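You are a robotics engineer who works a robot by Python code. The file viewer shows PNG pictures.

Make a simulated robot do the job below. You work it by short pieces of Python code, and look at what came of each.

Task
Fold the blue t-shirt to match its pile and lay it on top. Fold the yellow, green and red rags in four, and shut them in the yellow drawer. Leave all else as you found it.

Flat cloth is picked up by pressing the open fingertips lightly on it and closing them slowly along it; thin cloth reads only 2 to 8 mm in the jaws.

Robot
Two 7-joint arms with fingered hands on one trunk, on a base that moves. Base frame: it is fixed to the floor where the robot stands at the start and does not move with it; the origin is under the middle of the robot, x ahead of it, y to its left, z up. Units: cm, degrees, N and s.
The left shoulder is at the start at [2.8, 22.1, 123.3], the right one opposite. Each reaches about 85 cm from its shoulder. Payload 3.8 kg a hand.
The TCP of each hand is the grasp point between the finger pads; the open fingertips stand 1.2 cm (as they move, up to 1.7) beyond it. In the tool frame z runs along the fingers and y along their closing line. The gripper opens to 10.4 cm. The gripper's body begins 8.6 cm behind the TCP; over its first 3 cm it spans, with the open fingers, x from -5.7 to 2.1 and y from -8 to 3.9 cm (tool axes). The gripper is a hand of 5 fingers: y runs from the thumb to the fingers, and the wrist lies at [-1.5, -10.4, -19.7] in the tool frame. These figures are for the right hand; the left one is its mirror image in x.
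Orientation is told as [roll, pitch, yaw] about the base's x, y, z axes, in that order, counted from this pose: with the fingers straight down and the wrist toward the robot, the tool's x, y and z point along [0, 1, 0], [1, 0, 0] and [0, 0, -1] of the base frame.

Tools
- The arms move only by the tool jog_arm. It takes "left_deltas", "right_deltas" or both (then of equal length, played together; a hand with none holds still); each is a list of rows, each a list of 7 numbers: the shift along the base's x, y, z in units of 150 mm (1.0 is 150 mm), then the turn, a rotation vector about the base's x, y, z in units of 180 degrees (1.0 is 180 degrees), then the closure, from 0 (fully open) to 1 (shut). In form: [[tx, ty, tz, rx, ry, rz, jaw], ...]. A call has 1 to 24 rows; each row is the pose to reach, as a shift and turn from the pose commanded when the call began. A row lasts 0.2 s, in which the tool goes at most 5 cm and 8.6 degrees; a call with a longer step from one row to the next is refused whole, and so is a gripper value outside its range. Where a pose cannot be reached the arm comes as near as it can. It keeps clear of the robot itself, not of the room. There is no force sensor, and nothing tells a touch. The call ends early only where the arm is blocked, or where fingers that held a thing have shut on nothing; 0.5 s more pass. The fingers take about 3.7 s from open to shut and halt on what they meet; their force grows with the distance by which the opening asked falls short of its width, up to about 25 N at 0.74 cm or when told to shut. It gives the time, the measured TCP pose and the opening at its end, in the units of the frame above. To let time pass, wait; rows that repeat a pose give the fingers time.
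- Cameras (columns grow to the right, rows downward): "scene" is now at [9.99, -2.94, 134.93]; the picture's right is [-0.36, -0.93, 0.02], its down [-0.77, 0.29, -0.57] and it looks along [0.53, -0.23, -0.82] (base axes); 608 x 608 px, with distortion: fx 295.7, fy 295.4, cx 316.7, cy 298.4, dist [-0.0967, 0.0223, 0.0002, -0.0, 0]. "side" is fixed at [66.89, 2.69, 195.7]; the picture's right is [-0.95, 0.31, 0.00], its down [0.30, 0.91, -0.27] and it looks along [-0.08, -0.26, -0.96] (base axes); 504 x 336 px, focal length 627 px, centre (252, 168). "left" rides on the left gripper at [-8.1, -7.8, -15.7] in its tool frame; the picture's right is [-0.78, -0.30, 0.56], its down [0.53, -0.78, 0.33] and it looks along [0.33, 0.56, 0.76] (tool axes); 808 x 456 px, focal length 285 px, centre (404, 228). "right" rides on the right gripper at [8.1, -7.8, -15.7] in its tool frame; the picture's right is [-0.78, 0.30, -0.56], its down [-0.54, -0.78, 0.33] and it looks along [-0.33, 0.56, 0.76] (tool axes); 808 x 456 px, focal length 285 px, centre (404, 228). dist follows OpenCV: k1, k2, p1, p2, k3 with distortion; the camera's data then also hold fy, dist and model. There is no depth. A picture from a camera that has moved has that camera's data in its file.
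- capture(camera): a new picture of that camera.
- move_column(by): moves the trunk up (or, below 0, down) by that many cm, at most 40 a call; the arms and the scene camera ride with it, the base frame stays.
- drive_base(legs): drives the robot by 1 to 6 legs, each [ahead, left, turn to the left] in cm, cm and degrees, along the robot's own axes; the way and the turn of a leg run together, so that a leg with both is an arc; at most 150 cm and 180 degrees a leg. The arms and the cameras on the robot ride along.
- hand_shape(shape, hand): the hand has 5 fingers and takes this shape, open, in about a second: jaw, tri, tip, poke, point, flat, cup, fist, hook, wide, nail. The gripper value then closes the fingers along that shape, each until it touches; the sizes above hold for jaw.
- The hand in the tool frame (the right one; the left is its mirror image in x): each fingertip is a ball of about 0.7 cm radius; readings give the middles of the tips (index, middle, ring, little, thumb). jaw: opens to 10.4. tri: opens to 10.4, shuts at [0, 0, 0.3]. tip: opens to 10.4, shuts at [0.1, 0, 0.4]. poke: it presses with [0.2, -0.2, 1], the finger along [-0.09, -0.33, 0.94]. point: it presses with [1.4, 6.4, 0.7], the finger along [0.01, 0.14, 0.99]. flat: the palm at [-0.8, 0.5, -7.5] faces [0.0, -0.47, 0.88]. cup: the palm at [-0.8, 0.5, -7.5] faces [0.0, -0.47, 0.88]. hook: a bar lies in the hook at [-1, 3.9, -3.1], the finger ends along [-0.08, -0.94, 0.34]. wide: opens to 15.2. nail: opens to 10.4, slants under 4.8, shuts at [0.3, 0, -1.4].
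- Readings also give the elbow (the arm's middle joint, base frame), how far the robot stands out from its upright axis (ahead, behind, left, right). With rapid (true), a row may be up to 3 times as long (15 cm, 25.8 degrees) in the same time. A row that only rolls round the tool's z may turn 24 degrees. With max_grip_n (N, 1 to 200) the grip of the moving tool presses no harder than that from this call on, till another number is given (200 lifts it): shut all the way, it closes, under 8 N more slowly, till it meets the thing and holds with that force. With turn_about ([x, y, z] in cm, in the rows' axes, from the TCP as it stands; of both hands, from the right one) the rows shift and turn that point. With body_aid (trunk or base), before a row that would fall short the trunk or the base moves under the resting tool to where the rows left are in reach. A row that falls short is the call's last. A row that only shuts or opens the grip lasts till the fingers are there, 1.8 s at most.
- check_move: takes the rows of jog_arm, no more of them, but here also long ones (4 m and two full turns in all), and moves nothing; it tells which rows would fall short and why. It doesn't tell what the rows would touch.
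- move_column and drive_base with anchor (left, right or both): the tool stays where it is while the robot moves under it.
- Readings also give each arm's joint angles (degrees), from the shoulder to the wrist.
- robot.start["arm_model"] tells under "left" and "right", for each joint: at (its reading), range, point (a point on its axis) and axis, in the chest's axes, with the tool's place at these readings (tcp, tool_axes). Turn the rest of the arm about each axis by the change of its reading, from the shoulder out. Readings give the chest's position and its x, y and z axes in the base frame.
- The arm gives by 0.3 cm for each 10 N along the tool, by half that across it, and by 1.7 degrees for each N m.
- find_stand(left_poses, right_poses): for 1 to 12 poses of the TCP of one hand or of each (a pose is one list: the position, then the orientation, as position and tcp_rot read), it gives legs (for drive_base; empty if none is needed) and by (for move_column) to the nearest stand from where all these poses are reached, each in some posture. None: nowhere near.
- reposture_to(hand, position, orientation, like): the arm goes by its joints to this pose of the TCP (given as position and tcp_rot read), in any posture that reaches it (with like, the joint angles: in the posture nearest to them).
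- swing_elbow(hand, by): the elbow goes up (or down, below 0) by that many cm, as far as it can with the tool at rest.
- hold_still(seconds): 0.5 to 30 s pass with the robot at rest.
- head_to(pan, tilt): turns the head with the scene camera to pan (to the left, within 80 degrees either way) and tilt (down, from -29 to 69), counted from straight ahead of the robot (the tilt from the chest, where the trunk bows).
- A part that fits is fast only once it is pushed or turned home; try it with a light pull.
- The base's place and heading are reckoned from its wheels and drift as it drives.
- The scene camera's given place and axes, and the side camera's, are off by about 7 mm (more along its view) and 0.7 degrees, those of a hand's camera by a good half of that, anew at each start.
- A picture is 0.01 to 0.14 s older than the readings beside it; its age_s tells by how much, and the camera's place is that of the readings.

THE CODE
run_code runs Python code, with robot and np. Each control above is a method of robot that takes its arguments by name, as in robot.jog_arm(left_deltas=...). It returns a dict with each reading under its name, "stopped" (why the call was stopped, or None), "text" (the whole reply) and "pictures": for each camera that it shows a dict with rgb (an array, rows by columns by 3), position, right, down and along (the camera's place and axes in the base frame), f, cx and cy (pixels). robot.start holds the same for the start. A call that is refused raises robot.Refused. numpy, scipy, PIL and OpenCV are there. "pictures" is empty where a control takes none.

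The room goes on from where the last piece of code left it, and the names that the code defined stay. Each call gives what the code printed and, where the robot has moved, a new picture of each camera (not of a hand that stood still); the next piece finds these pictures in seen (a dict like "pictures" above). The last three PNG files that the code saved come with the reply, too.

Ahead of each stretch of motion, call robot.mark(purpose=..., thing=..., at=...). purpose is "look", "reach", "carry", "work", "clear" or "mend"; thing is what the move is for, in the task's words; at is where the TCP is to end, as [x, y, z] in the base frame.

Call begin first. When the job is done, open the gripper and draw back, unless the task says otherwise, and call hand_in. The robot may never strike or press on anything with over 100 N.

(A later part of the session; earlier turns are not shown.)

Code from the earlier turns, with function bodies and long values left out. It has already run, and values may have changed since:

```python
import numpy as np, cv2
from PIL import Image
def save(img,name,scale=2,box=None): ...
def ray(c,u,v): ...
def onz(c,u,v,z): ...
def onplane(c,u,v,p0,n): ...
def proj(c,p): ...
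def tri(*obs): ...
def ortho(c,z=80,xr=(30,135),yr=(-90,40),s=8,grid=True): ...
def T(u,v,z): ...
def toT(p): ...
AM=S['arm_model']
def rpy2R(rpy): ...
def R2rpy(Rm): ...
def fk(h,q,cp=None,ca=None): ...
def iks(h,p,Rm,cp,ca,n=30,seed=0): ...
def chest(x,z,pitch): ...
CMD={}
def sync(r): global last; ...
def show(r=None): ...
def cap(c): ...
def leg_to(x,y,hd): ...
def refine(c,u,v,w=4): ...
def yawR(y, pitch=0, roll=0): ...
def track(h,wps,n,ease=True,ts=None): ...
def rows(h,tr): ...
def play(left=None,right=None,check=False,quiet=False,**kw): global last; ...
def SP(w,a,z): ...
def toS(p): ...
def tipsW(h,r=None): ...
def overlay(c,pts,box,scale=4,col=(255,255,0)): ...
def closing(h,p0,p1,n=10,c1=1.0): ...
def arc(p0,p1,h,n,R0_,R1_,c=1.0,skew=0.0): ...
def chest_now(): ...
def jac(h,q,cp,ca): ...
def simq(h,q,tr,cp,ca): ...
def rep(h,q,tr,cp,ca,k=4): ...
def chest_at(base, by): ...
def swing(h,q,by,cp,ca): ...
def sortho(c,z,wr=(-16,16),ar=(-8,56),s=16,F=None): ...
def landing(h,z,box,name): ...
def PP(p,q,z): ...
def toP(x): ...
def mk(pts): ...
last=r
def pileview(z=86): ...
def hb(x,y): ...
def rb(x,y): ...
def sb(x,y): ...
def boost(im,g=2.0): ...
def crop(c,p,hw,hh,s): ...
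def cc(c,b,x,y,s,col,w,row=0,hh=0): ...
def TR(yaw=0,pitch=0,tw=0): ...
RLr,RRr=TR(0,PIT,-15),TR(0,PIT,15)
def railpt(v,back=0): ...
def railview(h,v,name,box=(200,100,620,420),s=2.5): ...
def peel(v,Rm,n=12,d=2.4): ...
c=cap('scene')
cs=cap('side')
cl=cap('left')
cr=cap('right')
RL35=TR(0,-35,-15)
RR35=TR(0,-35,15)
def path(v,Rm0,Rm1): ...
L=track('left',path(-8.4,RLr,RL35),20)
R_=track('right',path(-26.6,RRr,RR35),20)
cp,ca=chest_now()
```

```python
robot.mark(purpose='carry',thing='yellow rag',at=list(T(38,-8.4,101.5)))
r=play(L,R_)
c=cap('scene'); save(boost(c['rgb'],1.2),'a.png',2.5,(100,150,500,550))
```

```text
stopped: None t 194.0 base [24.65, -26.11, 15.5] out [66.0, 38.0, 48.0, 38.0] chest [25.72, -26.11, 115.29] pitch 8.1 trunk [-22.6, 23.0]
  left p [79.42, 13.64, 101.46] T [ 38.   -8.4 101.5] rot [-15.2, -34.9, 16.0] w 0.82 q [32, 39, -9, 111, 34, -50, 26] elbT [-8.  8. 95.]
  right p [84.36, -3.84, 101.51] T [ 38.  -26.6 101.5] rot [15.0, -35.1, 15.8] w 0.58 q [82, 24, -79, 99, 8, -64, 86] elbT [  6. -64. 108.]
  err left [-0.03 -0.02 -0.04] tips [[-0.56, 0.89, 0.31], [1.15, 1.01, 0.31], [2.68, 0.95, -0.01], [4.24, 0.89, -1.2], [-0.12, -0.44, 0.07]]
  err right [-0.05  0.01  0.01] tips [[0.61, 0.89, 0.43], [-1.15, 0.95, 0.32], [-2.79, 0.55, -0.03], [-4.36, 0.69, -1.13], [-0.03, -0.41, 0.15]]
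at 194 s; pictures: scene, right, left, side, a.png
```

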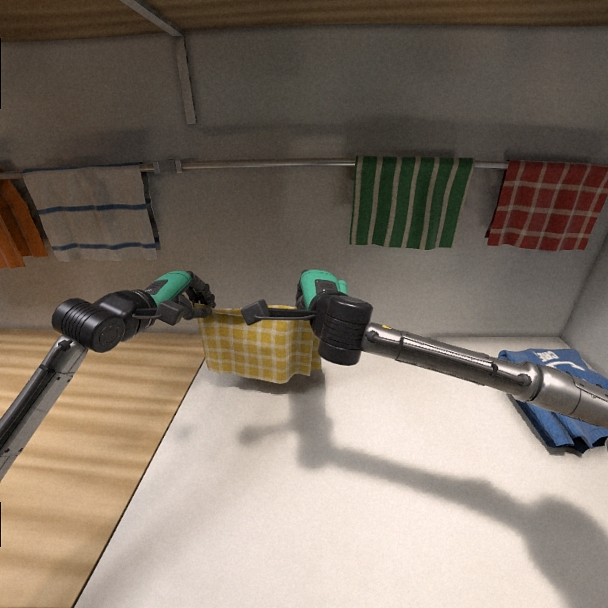

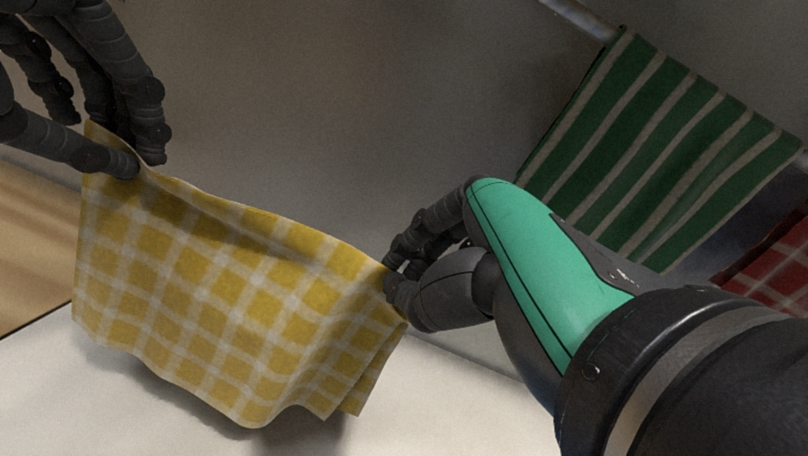

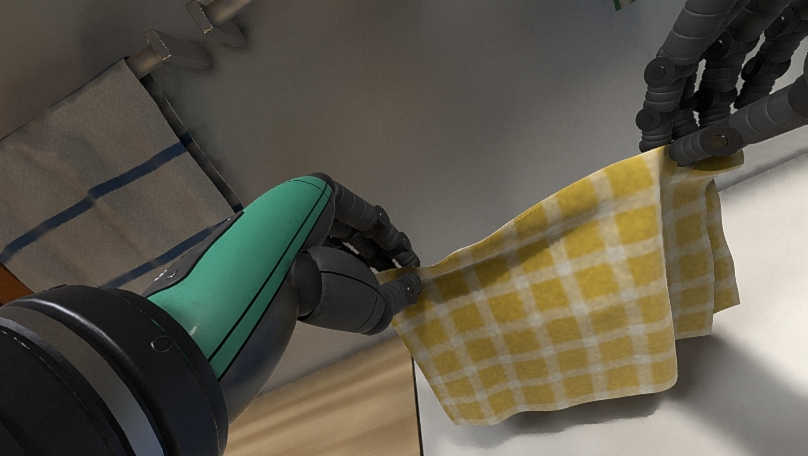

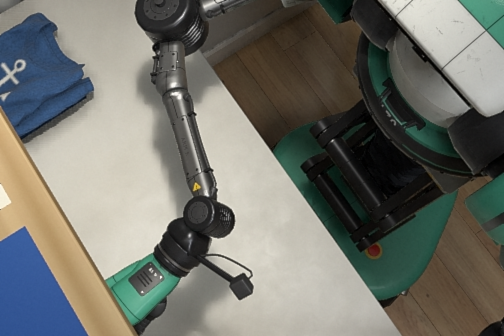

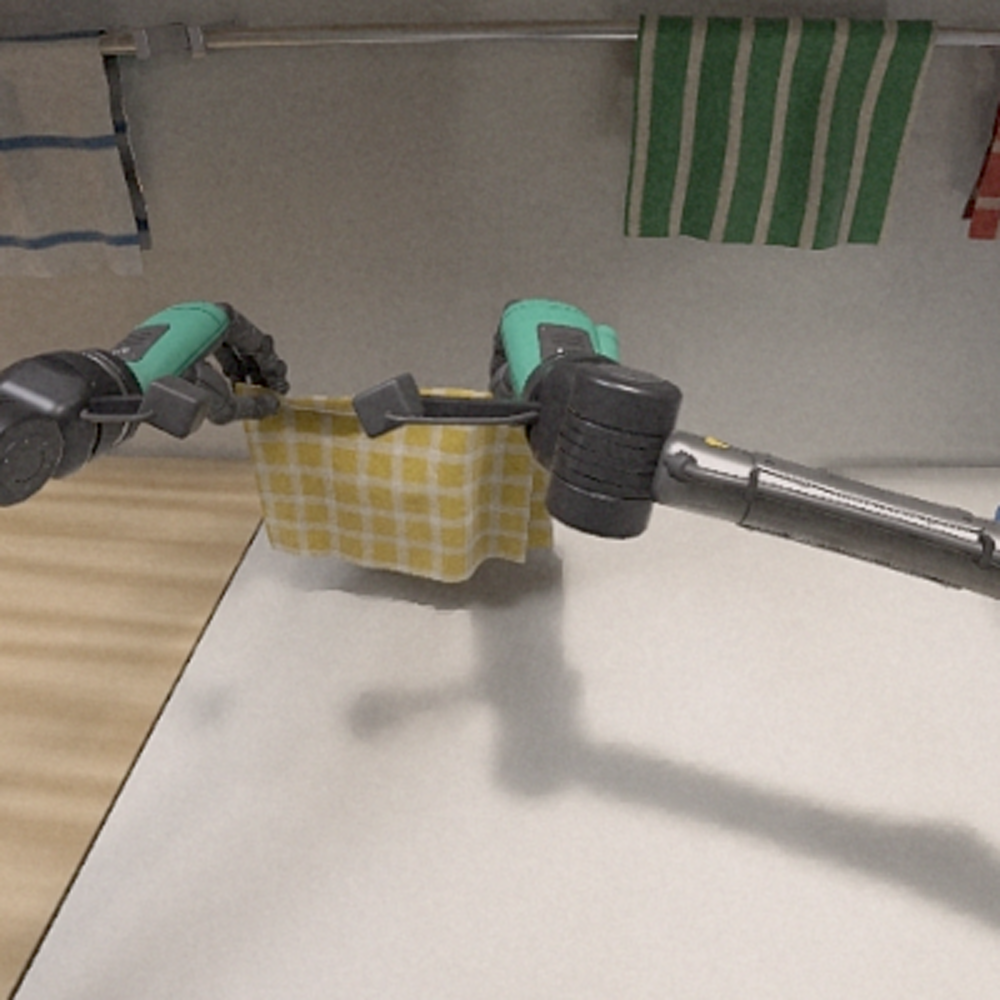

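```python
cl=cap('left'); cr=cap('right'); c=cap('scene')
for nm,a,b,s in [('FL',(458,424),(72,318),(208.5,370)),('FR',(711,335),(322,421),(310,375)),('BR',(739,303),(358,415),(321,370)),('bulge',(672,388),(255,428),(281,383))]:
    try:
        p=tri([(cl,*a),(cr,*b),(c,*s)])
    except Exception as e:
        print(e); break
    print(nm,p, toT(p[0] if isinstance(p,tuple) else p).round(1))
```

```text
tuple indices must be integers or slices, not str
at 195 s; pictures: none, as the robot has not moved
```

```python
for nm,a,b,s in [('FL',(458,424),(72,318),(208.5,370)),('FR',(711,335),(322,421),(310,375)),('BR',(739,303),(358,415),(321,370)),('bulge',(672,388),(255,428),(281,383))]:
    p=tri((cl,*a),(cr,*b),(c,*s))
    print(nm,p, toT(p[0]).round(1))
```

```text
FL (array([78.91, 16.48, 85.87]), [0.39, 0.38, 0.51]) [38.2 -5.5 85.9]
FR (array([84.88, -4.49, 85.17]), [0.28, 0.54, 0.32]) [ 38.3 -27.3  85.2]
BR (array([85.89, -6.85, 86.78]), [0.4, 0.49, 0.45]) [ 38.6 -29.9  86.8]
bulge (array([80.83, -0.01, 85.47]), [0.2, 0.35, 0.4]) [ 35.6 -21.9  85.5]
at 195 s; pictures: none, as the robot has not moved
```

```python
RL30=TR(0,-30,-15); RR30=TR(0,-30,15)
def lay(v,Rm,dv=0): return [(T(38.6,v,97.2),None,1.0),(T(35.5,v+dv*.3,93.6),None,1.0),(T(28.5,v+dv*.7,87.3),None,1.0),(T(21.5,v+dv,82.8),Rm,1.0)]
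L=track('left',lay(-8.4,RL30,0.1),18); R_=track('right',lay(-26.6,RR30,-0.2),18)
cp,ca=chest_now()
rep('left',last['left_joint angles'],L,cp,ca,6); rep('right',last['right_joint angles'],R_,cp,ca,6)
robot.mark(purpose='carry',thing='yellow rag',at=list(T(21.5,-8.3,82.8)))
r=play(L,R_)
c=cap('scene'); save(boost(c['rgb'],1.1),'a.png',3,(100,280,400,580))
```

```text
left 0 [31, 38, -10, 110, 33, -49, 25] elbT [-9.  8. 95.] wrT [ 19.  -2. 110.] res 0.0
   left 6 [17, 38, -7, 113, 29, -40, 26] elbT [-14.   8.  92.] wrT [ 16.  -2. 102.] res 0.0
   left 12 [-7, 36, 0, 123, 23, -31, 26] elbT [-24.   7.  91.] wrT [ 8. -2. 96.] res 0.0
   left 17 [-19, 36, 4, 128, 22, -29, 26] elbT [-29.   7.  92.] wrT [ 3. -2. 94.] res 0.0
   right 0 [81, 24, -79, 98, 7, -63, 87] elbT [  6. -63. 107.] wrT [ 19. -33. 110.] res 0.0
   right 6 [73, 25, -83, 102, -4, -64, 94] elbT [  4. -64. 103.] wrT [ 16. -33. 102.] res 0.0
   right 12 [64, 28, -90, 111, -16, -71, 101] elbT [  2. -65. 100.] wrT [  8. -33.  96.] res 0.0
   right 17 [59, 29, -93, 116, -19, -76, 102] elbT [  0. -66.  98.] wrT [  3. -33.  94.] res 0.0
stopped: None t 199.1 base [24.65, -26.11, 15.5] out [50.0, 38.0, 47.0, 39.0] chest [25.7, -26.12, 115.37] pitch 8.0 trunk [-22.6, 23.0]
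  left p [63.52, 9.3, 82.82] T [21.5 -8.3 82.8] rot [-15.1, -30.1, 16.0] w 0.82 q [-19, 35, 4, 128, 22, -29, 26] elbT [-29.   7.  92.]
  right p [68.54, -8.54, 82.86] T [ 21.5 -26.8  82.9] rot [14.8, -29.9, 15.9] w 0.58 q [60, 29, -93, 116, -18, -76, 102] elbT [  0. -66.  98.]
  err left [-0.03  0.03  0.02] tips [[-0.56, 0.89, 0.31], [1.15, 1.01, 0.31], [2.68, 0.95, -0.01], [4.24, 0.89, -1.2], [-0.12, -0.44, 0.07]]
  err right [-0.04 -0.01  0.06] tips [[0.61, 0.89, 0.43], [-1.15, 0.95, 0.32], [-2.79, 0.55, -0.03], [-4.36, 0.69, -1.13], [-0.03, -0.41, 0.15]]
at 199 s; pictures: scene, right, left, side, a.png
```

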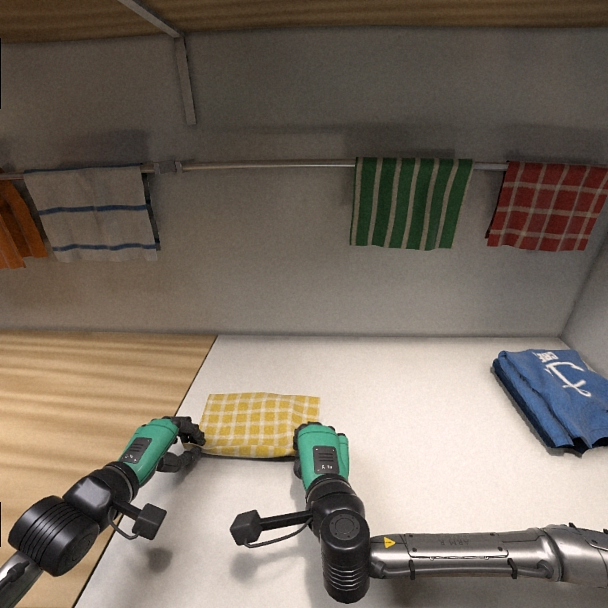

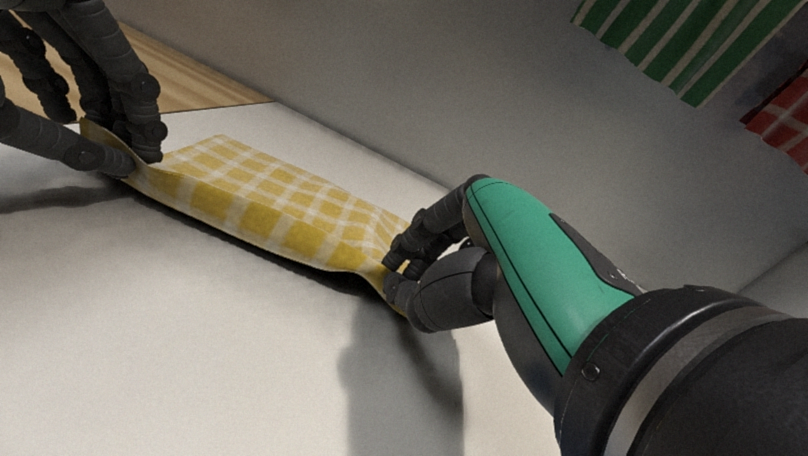

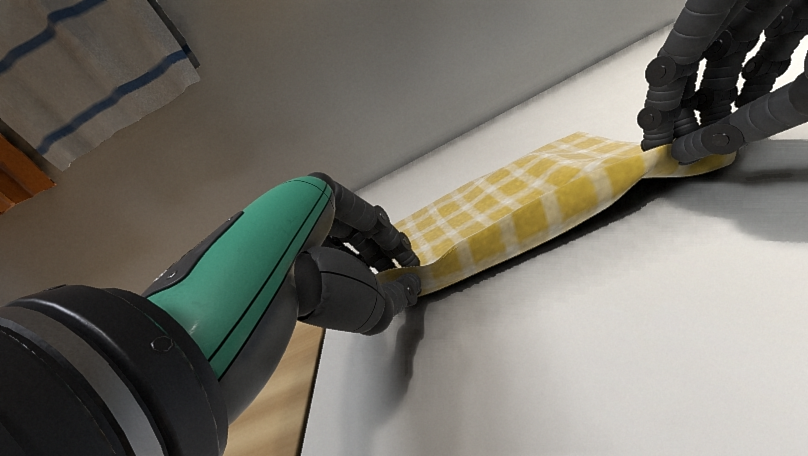

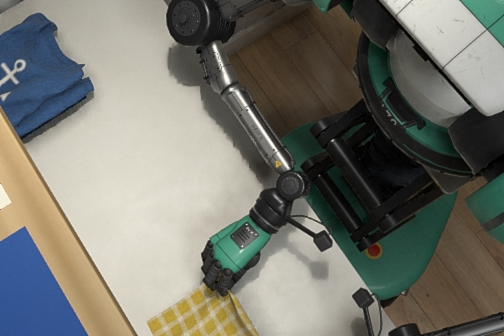

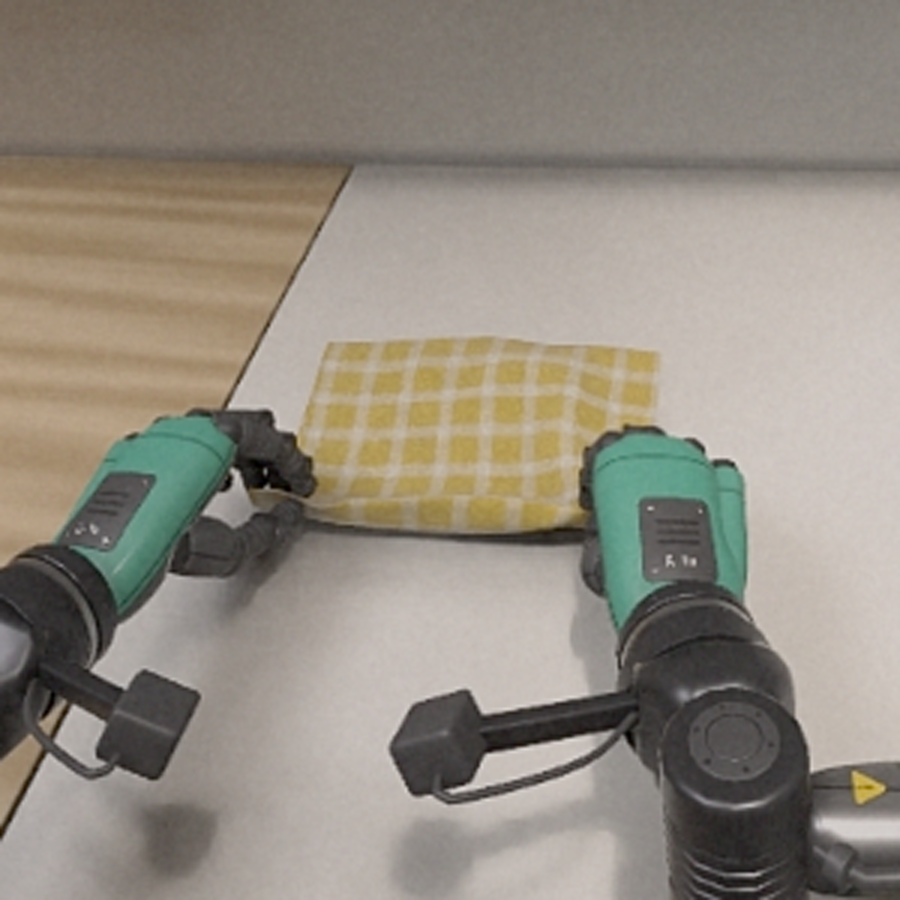

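```python
def TT(v,u,z): return T(u,v,z)
def tview(z=80.4,vr=(-40,5),ur=(10,45),s=16,cams=('scene','side'),g=1.0):
    ims=[]
    for n in cams:
        c=cap(n); c=dict(c); c['rgb']=boost(c['rgb'],g)
        ims.append(sortho(c,z,ur,vr,s,T))
    return np.vstack(ims)
Image.fromarray(tview()).save('a.png')
cp,ca=chest_now()
for yl,yr in [(-79,84),(-90,90),(-70,75)]:
    RLf=TR(yl,0); RRf=TR(yr,0)
    L=track('left',[(T(19.5,-8.3,84),RL30,0.7),(T(22,-10,92),TR(-20,-20,-10),0.6),(T(34,-28,88),RLf,0.6),(T(34,-28,81.3),RLf,0.6)],24)+arc(T(34,-26.5,81.3),T(34,-7,82.7),8,12,RLf,RLf)
    R_=track('right',[(T(19.5,-26.8,84),RR30,0.7),(T(19,-28,92),TR(20,-20,10),0.6),(T(23,-28,88),RRf,0.6),(T(23,-28,81.3),RRf,0.6)],24)+arc(T(23,-26.5,81.3),T(23,-7,82.7),8,12,RRf,RRf)
    print(yl,yr)
    rep('left',last['left_joint angles'],L,cp,ca,6); rep('right',last['right_joint angles'],R_,cp,ca,6)
    play(L,R_,check=True)
print(AM['left']['range'],AM['right']['range'])
```

```text
-79 84
   left 0 [-23, 36, 6, 131, 22, -29, 26] elbT [-30.   7.  93.] wrT [ 2. -2. 94.] res 0.0
   left 6 [-6, 68, 5, 131, 58, -39, 23] elbT [-20.  17. 104.] wrT [  8.   0. 106.] res 0.0
   left 12 [44, 46, -33, 106, 72, -62, -13] elbT [-6. 10. 99.] wrT [ 21.  -7. 108.] res 0.0
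   left 18 [66, 22, -47, 71, 76, -76, -42] elbT [  4.  -1. 102.] wrT [ 33. -17. 108.] res 0.0
   left 24 [63, 21, -48, 64, 77, -74, -53] elbT [  4.  -2. 100.] wrT [ 33. -16. 103.] res 0.0
   left 30 [66, 34, -41, 69, 85, -85, -58] elbT [  2.   5. 103.] wrT [ 33.  -3. 110.] res 0.0
   left 35 [61, 36, -40, 59, 87, -82, -72] elbT [  1.   6. 102.] wrT [ 33.   4. 102.] res 0.0
   right 0 [59, 29, -93, 119, -19, -78, 102] elbT [  0. -66.  98.] wrT [  2. -33.  94.] res 0.0
   right 6 [75, 40, -85, 130, 18, -66, 80] elbT [  1. -71. 105.] wrT [  5. -38. 106.] res 0.0
   right 12 [89, 42, -91, 117, 56, -42, 36] elbT [  3. -71. 111.] wrT [ 14. -41. 108.] res 0.0
   right 18 [91, 32, -92, 95, 96, -48, -21] elbT [  5. -67. 111.] wrT [ 22. -39. 108.] res 0.0
   right 24 [86, 25, -94, 87, 97, -46, -29] elbT [  6. -64. 109.] wrT [ 23. -37. 102.] res 0.0
   right 30 [92, 5, -92, 73, 98, -51, -21] elbT [  8. -54. 112.] wrT [ 23. -25. 110.] res 0.0
   right 35 [84, -12, -94, 50, 97, -47, -28] elbT [  6. -45. 108.] wrT [ 23. -18. 102.] res 0.0
every row is in reach
left fingertips at the last pose, as now bent (base frame): [[75.2, 12.8, 82.4], [76.7, 13.5, 82.4], [78.1, 14.3, 82.7], [79.4, 15.0, 83.9], [75.0, 14.2, 82.6]]
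right fingertips at the last pose, as now bent (base frame): [[63.9, 11.7, 82.3], [65.6, 12.0, 82.4], [67.3, 11.9, 82.7], [68.8, 12.4, 83.9], [64.7, 10.6, 82.6]]
-90 90
   left 0 [-23, 36, 6, 131, 22, -29, 26] elbT [-30.   7.  93.] wrT [ 2. -2. 94.] res 0.0
   left 6 [-2, 70, 1, 129, 61, -38, 20] elbT [-19.  18. 105.] wrT [  9.   0. 107.] res 0.0
   left 12 [47, 45, -34, 102, 77, -63, -21] elbT [-5.  9. 99.] wrT [ 23.  -7. 108.] res 0.0
   left 18 [68, 20, -47, 65, 81, -80, -54] elbT [  5.  -2. 102.] wrT [ 34. -17. 108.] res 0.0
   left 24 [67, 17, -49, 56, 82, -79, -66] elbT [  5.  -3. 102.] wrT [ 35. -16. 103.] res 0.0
   left 30 [70, 30, -43, 60, 88, -91, -70] elbT [  4.   3. 104.] wrT [ 35.  -4. 110.] res 0.0
   left 35 [66, 32, -42, 49, 88, -89, -85] elbT [  3.   4. 103.] wrT [ 36.   3. 102.] res 0.0
   right 0 [59, 29, -93, 119, -19, -78, 102] elbT [  0. -66.  98.] wrT [  2. -33.  94.] res 0.0
   right 6 [75, 41, -85, 130, 19, -64, 78] elbT [  1. -71. 106.] wrT [  6. -38. 107.] res 0.0
   right 12 [90, 42, -93, 116, 61, -40, 30] elbT [  3. -72. 111.] wrT [ 14. -41. 108.] res 0.0
   right 18 [91, 31, -92, 93, 101, -50, -30] elbT [  6. -67. 111.] wrT [ 23. -39. 108.] res 0.0
   right 24 [85, 24, -93, 84, 102, -49, -39] elbT [  6. -63. 109.] wrT [ 24. -37. 102.] res 0.0
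   right 30 [92, 3, -91, 69, 103, -53, -31] elbT [  8. -53. 112.] wrT [ 25. -24. 110.] res 0.0
   right 35 [84, -15, -93, 45, 103, -50, -40] elbT [  6. -44. 108.] wrT [ 24. -17. 102.] res 0.0
every row is in reach
left fingertips at the last pose, as now bent (base frame): [[74.9, 12.8, 82.4], [76.6, 13.3, 82.4], [78.1, 13.7, 82.7], [79.5, 14.2, 83.9], [75.0, 14.3, 82.6]]
right fingertips at the last pose, as now bent (base frame): [[63.8, 11.7, 82.3], [65.5, 12.1, 82.4], [67.2, 12.2, 82.7], [68.6, 12.8, 83.9], [64.8, 10.6, 82.6]]
-70 75
   left 0 [-23, 36, 6, 131, 22, -29, 26] elbT [-30.   7.  93.] wrT [ 2. -2. 94.] res 0.0
   left 6 [-10, 65, 8, 132, 54, -39, 24] elbT [-21.  17. 103.] wrT [  7.   0. 106.] res 0.0
   left 12 [43, 48, -32, 109, 67, -61, -6] elbT [-6. 10. 99.] wrT [ 20.  -7. 108.] res 0.0
   left 18 [64, 23, -47, 76, 72, -73, -33] elbT [  4.  -1. 101.] wrT [ 31. -17. 108.] res 0.0
   left 24 [60, 23, -48, 71, 73, -70, -41] elbT [ 3. -1. 99.] wrT [ 32. -16. 103.] res 0.0
   left 30 [63, 36, -40, 75, 82, -80, -47] elbT [  1.   6. 102.] wrT [ 32.  -4. 110.] res 0.0
   left 35 [57, 39, -38, 65, 85, -77, -62] elbT [ -1.   7. 101.] wrT [ 32.   3. 102.] res 0.0
   right 0 [59, 29, -93, 119, -19, -78, 102] elbT [  0. -66.  98.] wrT [  2. -33.  94.] res 0.0
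   right 6 [74, 40, -85, 130, 15, -67, 82] elbT [  1. -71. 105.] wrT [  5. -38. 106.] res 0.0
   right 12 [87, 41, -90, 118, 50, -46, 43] elbT [  3. -71. 110.] wrT [ 13. -40. 108.] res 0.0
   right 18 [91, 33, -93, 99, 88, -46, -8] elbT [  5. -68. 112.] wrT [ 21. -39. 108.] res 0.0
   right 24 [86, 27, -95, 91, 87, -43, -13] elbT [  6. -65. 109.] wrT [ 22. -37. 102.] res 0.0
   right 30 [93, 6, -92, 78, 88, -49, -5] elbT [  8. -55. 112.] wrT [ 22. -24. 110.] res 0.0
   right 35 [85, -10, -95, 56, 87, -44, -11] elbT [  7. -46. 108.] wrT [ 22. -17. 102.] res 0.0
every row is in reach
left fingertips at the last pose, as now bent (base frame): [[75.3, 12.8, 82.4], [76.7, 13.8, 82.4], [78.0, 14.7, 82.7], [79.2, 15.7, 83.9], [74.9, 14.2, 82.6]]
right fingertips at the last pose, as now bent (base frame): [[64.1, 11.8, 82.3], [65.8, 11.9, 82.4], [67.5, 11.5, 82.7], [69.0, 11.7, 83.9], [64.7, 10.6, 82.6]]
[[-66.0, 170.0], [-23.0, 147.0], [-147.0, 147.0], [2.0, 144.0], [-164.0, 164.0], [-115.0, 115.0], [-172.0, 172.0]] [[-66.0, 170.0], [-23.0, 147.0], [-147.0, 147.0], [2.0, 144.0], [-164.0, 164.0], [-115.0, 115.0], [-172.0, 172.0]]
at 199 s; pictures: scene, side, a.png
```

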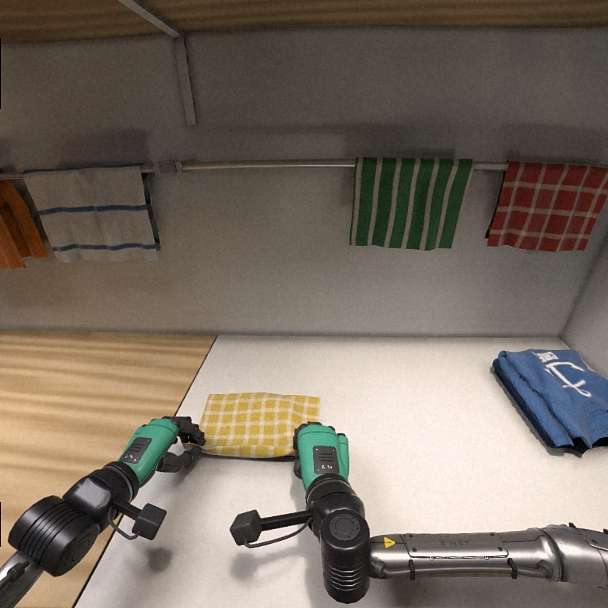

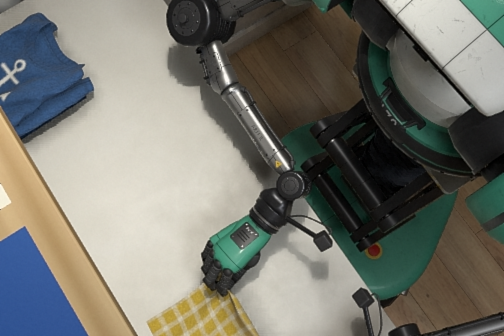

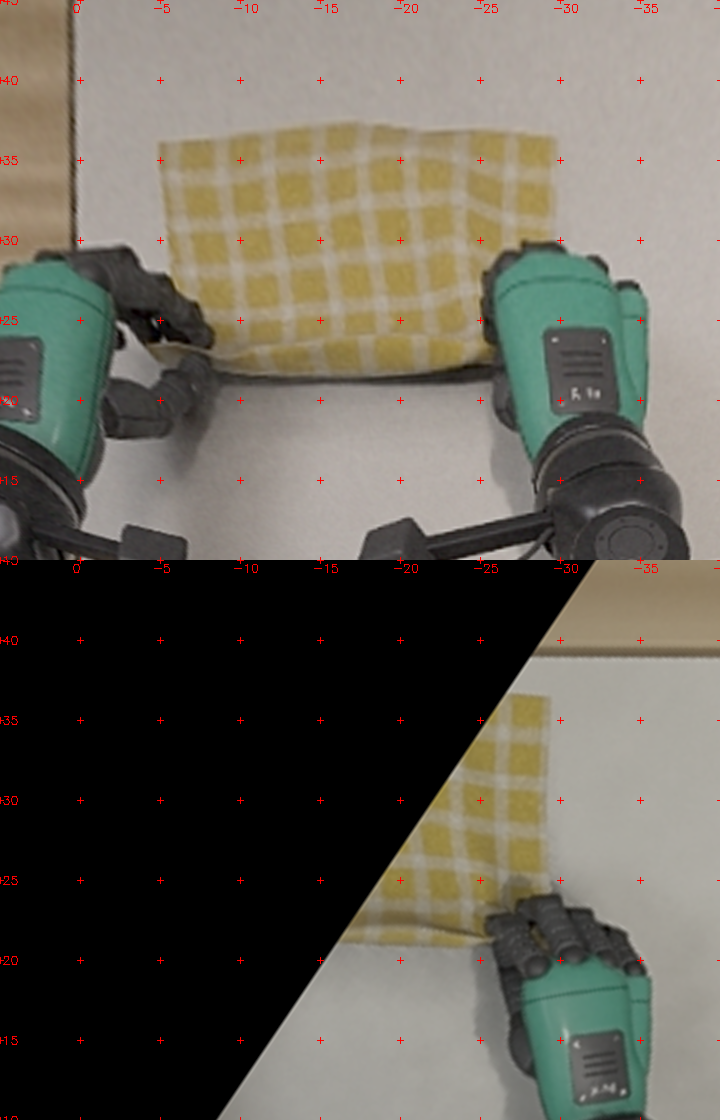

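```python
RLf=TR(-82,0); RRf=TR(86,0)
def rel(h,v,n=6):
    p0,Rm,c0=CMD[h]
    return [(p0*(1-s)+T(20.8,v,83.1)*s,Rm,1-0.3*s) for s in np.arange(1,n+1)/n]
robot.mark(purpose='clear',thing='yellow rag',at=list(T(20.8,-8.3,83.1)))
r=play(rel('left',-8.3),rel('right',-26.8),quiet=True)
L=track('left',[(T(20,-8.5,87),None,0.66),(T(24,-13,90.5),TR(-25,-16,-9),0.6),(T(34,-27.3,86),RLf,0.6)],20)
R_=track('right',[(T(20,-26.8,87),None,0.66),(T(20.5,-27.5,89.5),TR(25,-16,9),0.6),(T(22.6,-27.8,86),RRf,0.6)],20)
play(L,R_,check=True)
Image.fromarray(tview()).save('a.png')
```

```text
every row is in reach
left fingertips at the last pose, as now bent (base frame): [[81.2, -7.9, 85.6], [82.7, -7.2, 85.6], [84.2, -6.6, 86.0], [85.6, -6.2, 87.2], [79.8, -3.4, 85.7]]
right fingertips at the last pose, as now bent (base frame): [[68.9, -7.0, 85.6], [70.6, -6.7, 85.6], [72.2, -6.3, 86.0], [73.6, -5.8, 87.2], [70.4, -11.4, 85.7]]
at 201 s; pictures: scene, right, left, side, a.png
```

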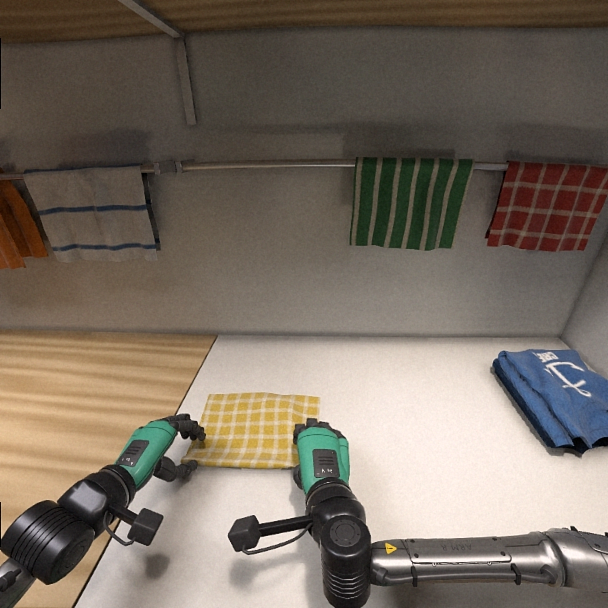

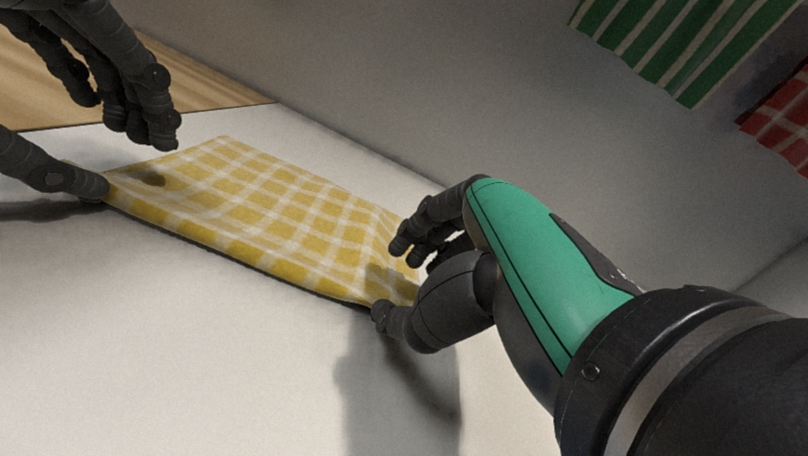

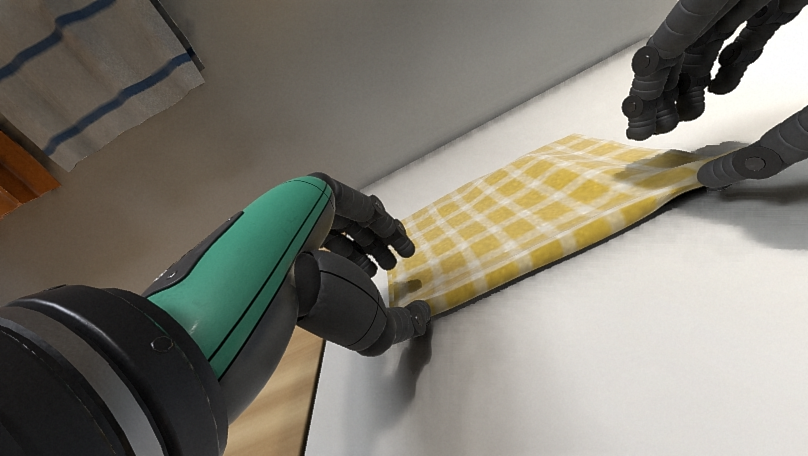

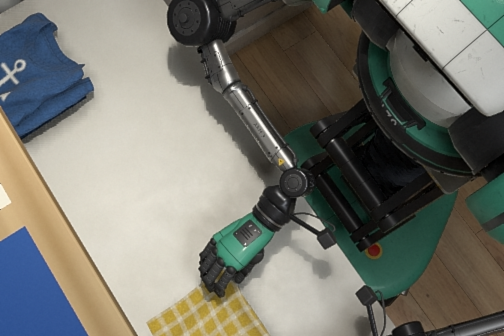

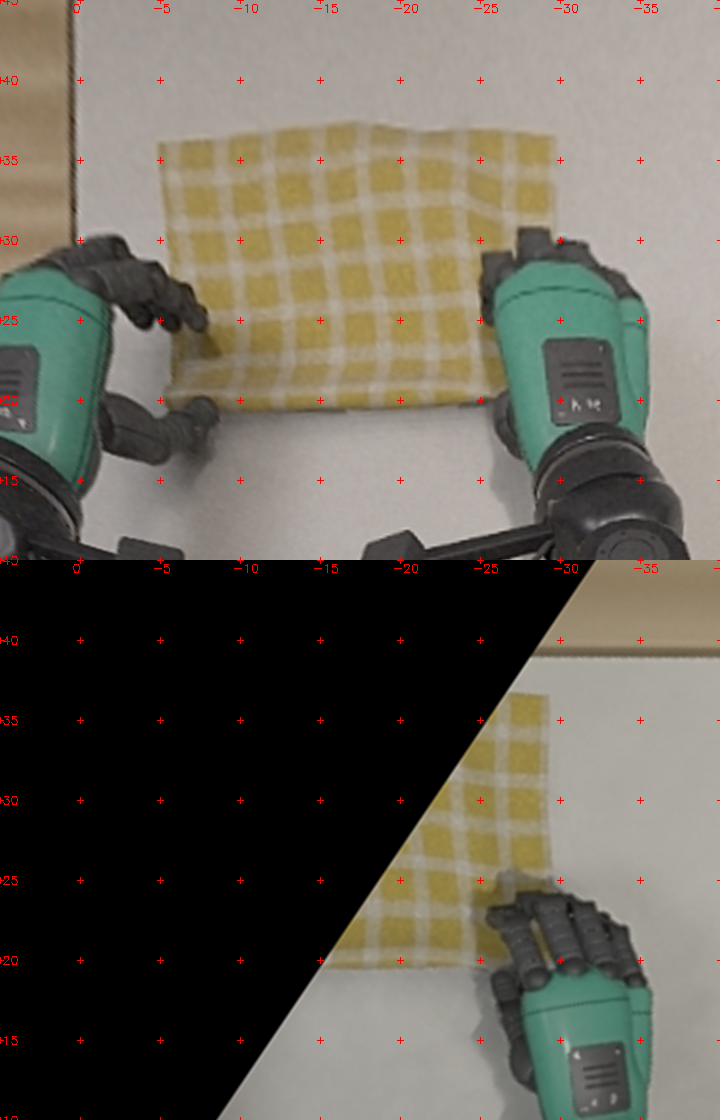

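```python
L=track('left',[(T(19.3,-8.3,85.5),None,0.67),(T(24,-13,90),TR(-25,-16,-9),0.6),(T(34,-28,85),RLf,0.6)],20)
R_=track('right',[(T(19.3,-26.8,85.5),None,0.67),(T(20.3,-27.5,88),TR(25,-16,9),0.6),(T(22.2,-28,85),RRf,0.6)],20)
robot.mark(purpose='reach',thing='yellow rag',at=list(T(34,-28,85)))
r=play(L,R_)
landing('left',80.3,(250,130,620,420),'a.png'); landing('right',80.3,(190,130,560,420),'b.png')
Image.fromarray(tview()).save('c.png')
```

```text
stopped: None t 205.1 base [24.65, -26.11, 15.5] out [66.0, 38.0, 37.0, 41.0] chest [25.7, -26.13, 115.39] pitch 8.0 trunk [-22.6, 23.0]
  left p [80.93, -6.26, 85.0] T [ 34. -28.  85.] rot [0.1, -0.1, -66.1] w 4.02 q [65, 18, -47, 64, 77, -77, -53] elbT [  5.  -3. 101.]
  right p [69.57, -9.48, 85.05] T [ 22.2 -28.   85. ] rot [-0.1, 0.0, 101.7] w 4.18 q [90, 29, -96, 92, 101, -47, -31] elbT [  6. -66. 111.]
  err left [-0.01  0.02  0.  ] tips [[-0.61, 2.8, 0.37], [1.2, 2.71, 0.46], [2.66, 2.79, 0.06], [4.27, 2.99, -1.25], [0.2, -2.83, 0.32]]
  err right [-0.02  0.02  0.05] tips [[0.6, 2.82, 0.44], [-1.1, 2.73, 0.41], [-2.76, 2.84, -0.05], [-4.14, 3.03, -1.18], [-0.06, -2.93, 0.26]]
at 205 s; pictures: scene, right, left, side, a.png, b.png, c.png
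```

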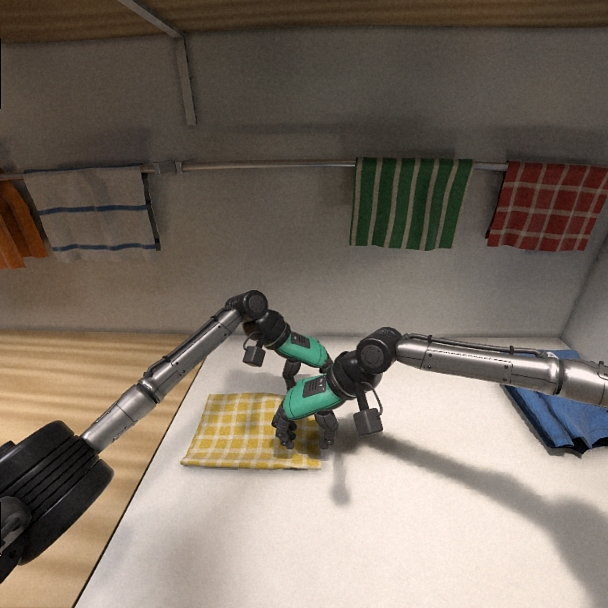

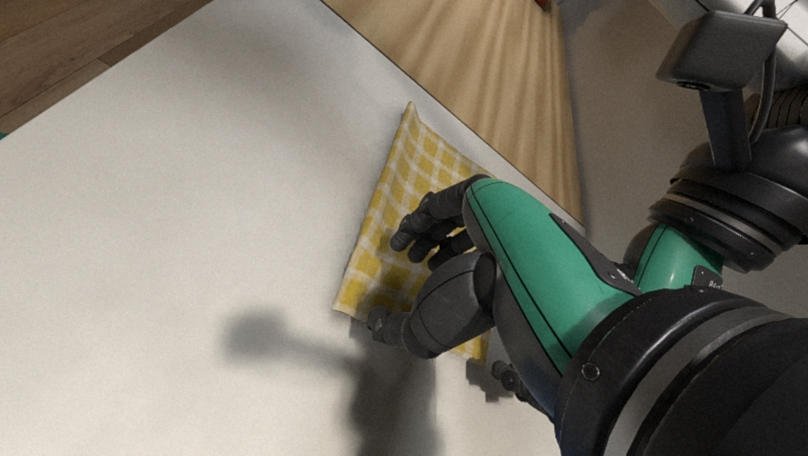

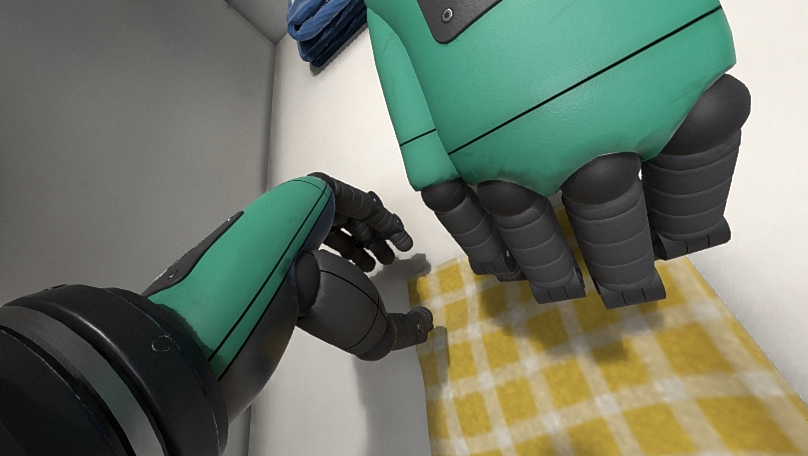

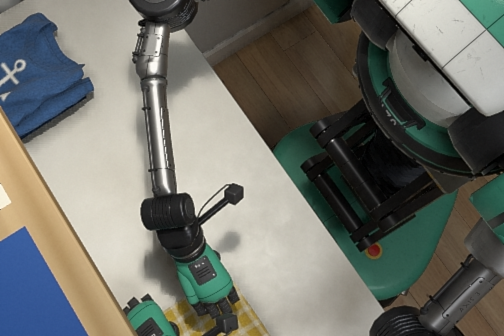

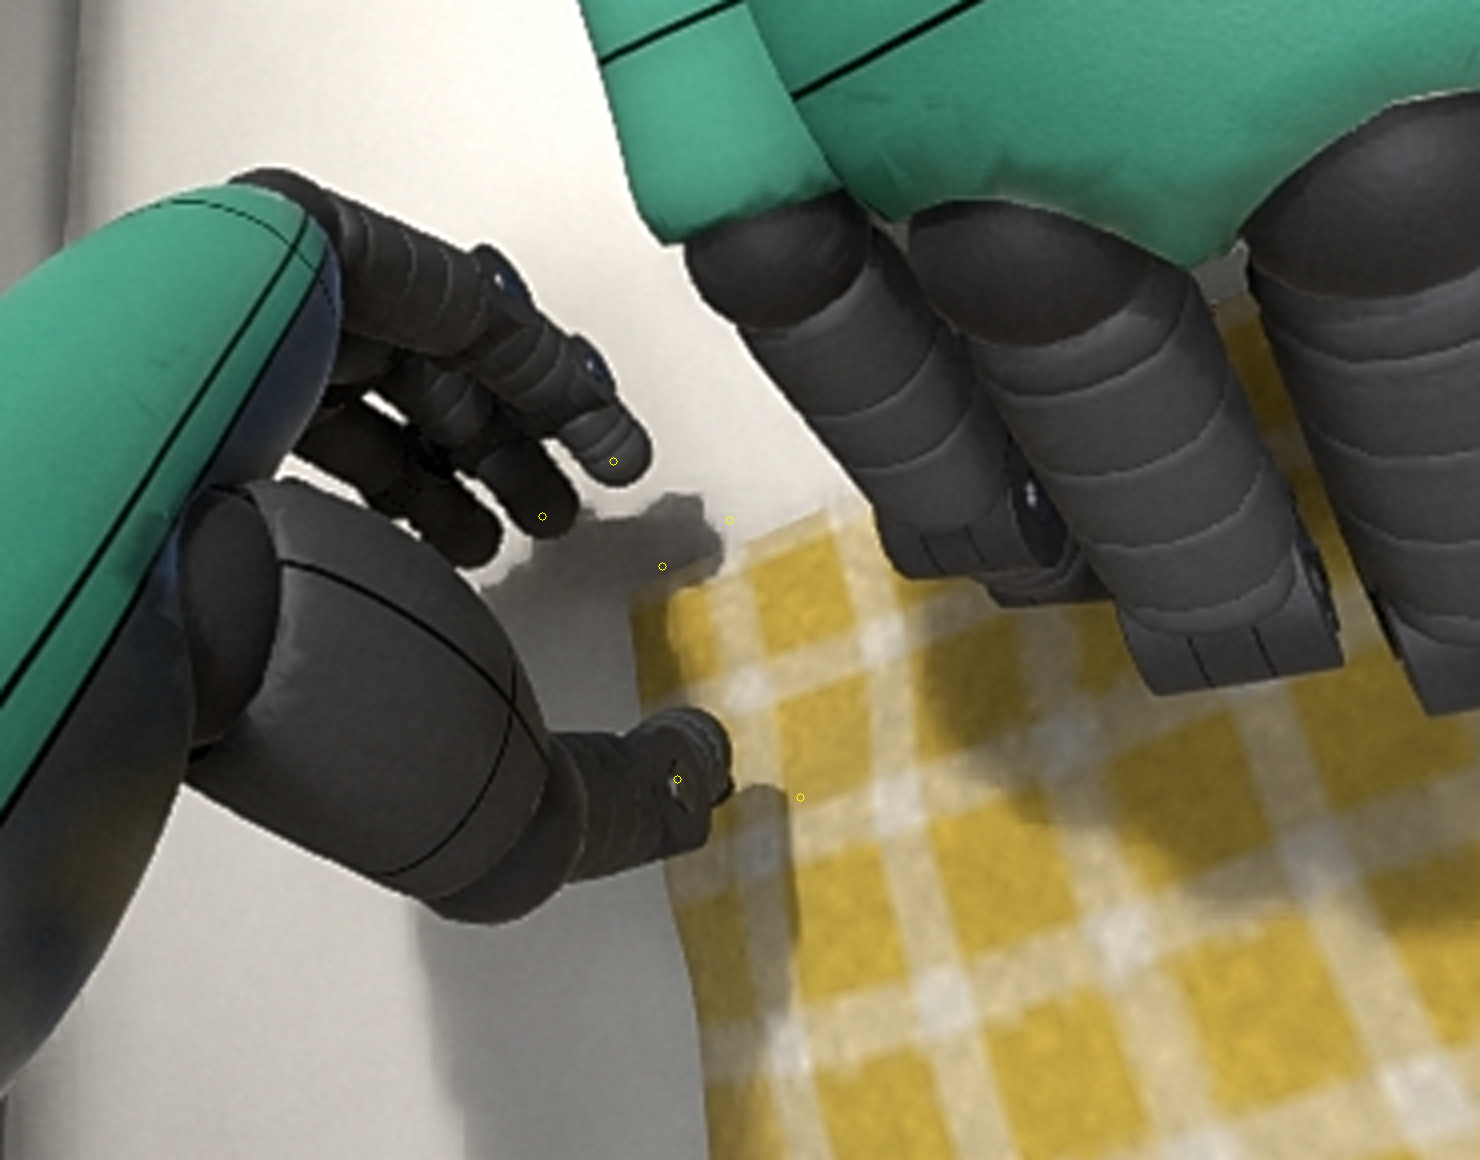

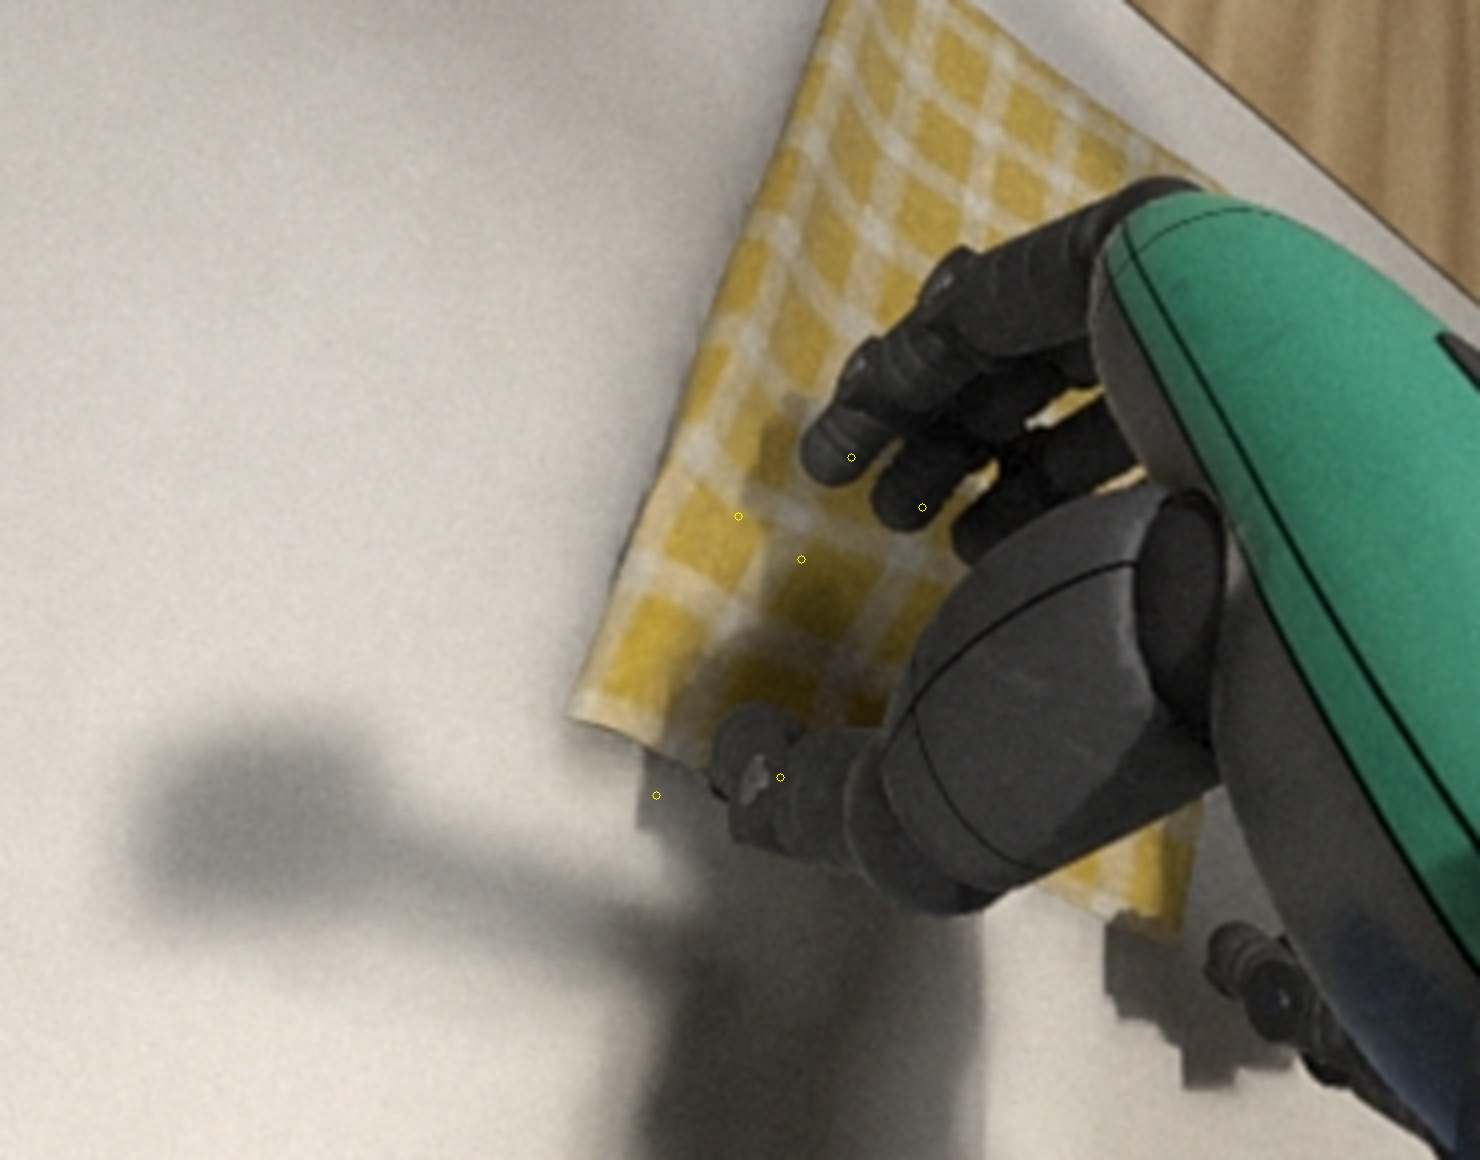

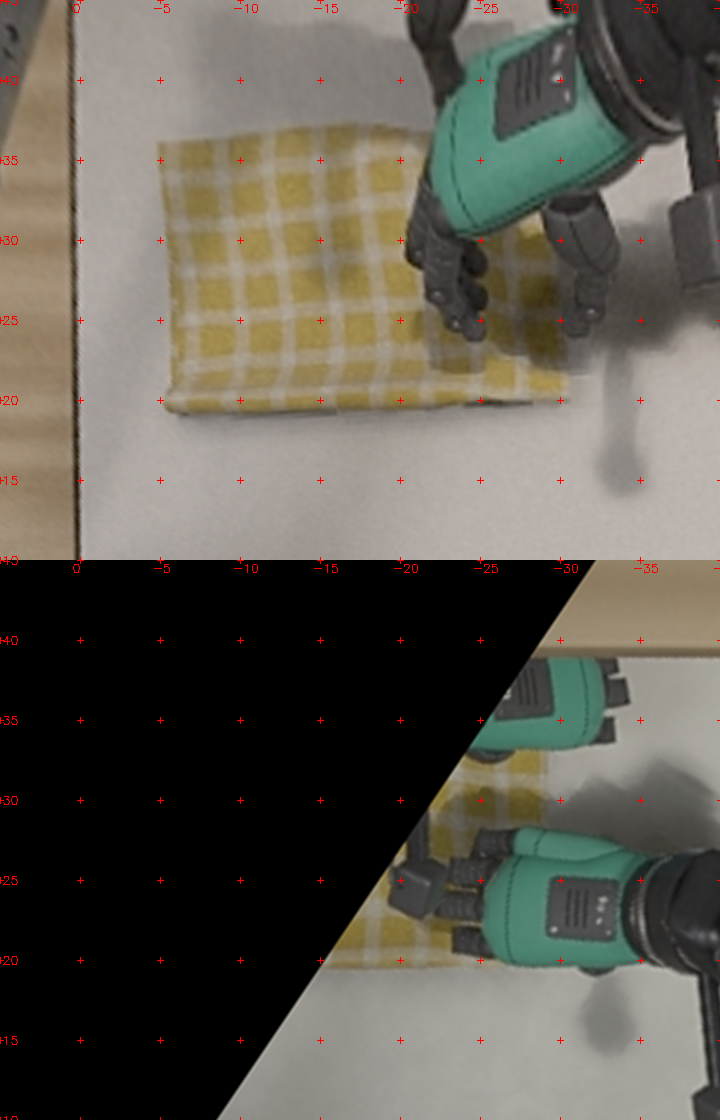

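```python
RLp=TR(-82,-0.5); RRp=TR(86,-3.5)
robot.mark(purpose='reach',thing='yellow rag',at=list(T(34,-27.8,81.05)))
L=track('left',[(T(34,-27.8,82.2),RLp,0.6),(T(34,-27.8,81.1),RLp,0.6)],7); R_=track('right',[(T(22.2,-28,82.0),RRp,0.6),(T(22.2,-28,80.9),RRp,0.6)],7)
r=play(L,R_,max_grip_n=14)
```

```text
stopped: None t 207.0 base [24.65, -26.11, 15.5] out [66.0, 38.0, 37.0, 41.0] chest [25.63, -26.17, 115.4] pitch 7.9 trunk [-22.6, 23.0]
  left p [80.85, -6.18, 81.35] T [ 33.9 -27.9  81.4] rot [0.0, -0.6, -66.1] w 4.08 q [62, 17, -47, 60, 77, -74, -57] elbT [  4.  -4. 100.]
  right p [69.58, -9.49, 81.15] T [ 22.2 -28.   81.2] rot [-0.1, -3.5, 101.8] w 4.22 q [84, 30, -96, 90, 102, -42, -37] elbT [  5. -66. 108.]
  err left [-0.03 -0.09  0.25] tips [[-0.61, 2.8, 0.37], [1.2, 2.71, 0.46], [2.66, 2.79, 0.06], [4.27, 2.99, -1.25], [0.12, -2.9, 0.3]]
  err right [-0.01  0.01  0.25] tips [[0.6, 2.82, 0.44], [-1.1, 2.73, 0.41], [-2.76, 2.84, -0.05], [-4.14, 3.03, -1.18], [-0.06, -2.93, 0.26]]
at 207 s; pictures: scene, right, left, side
```

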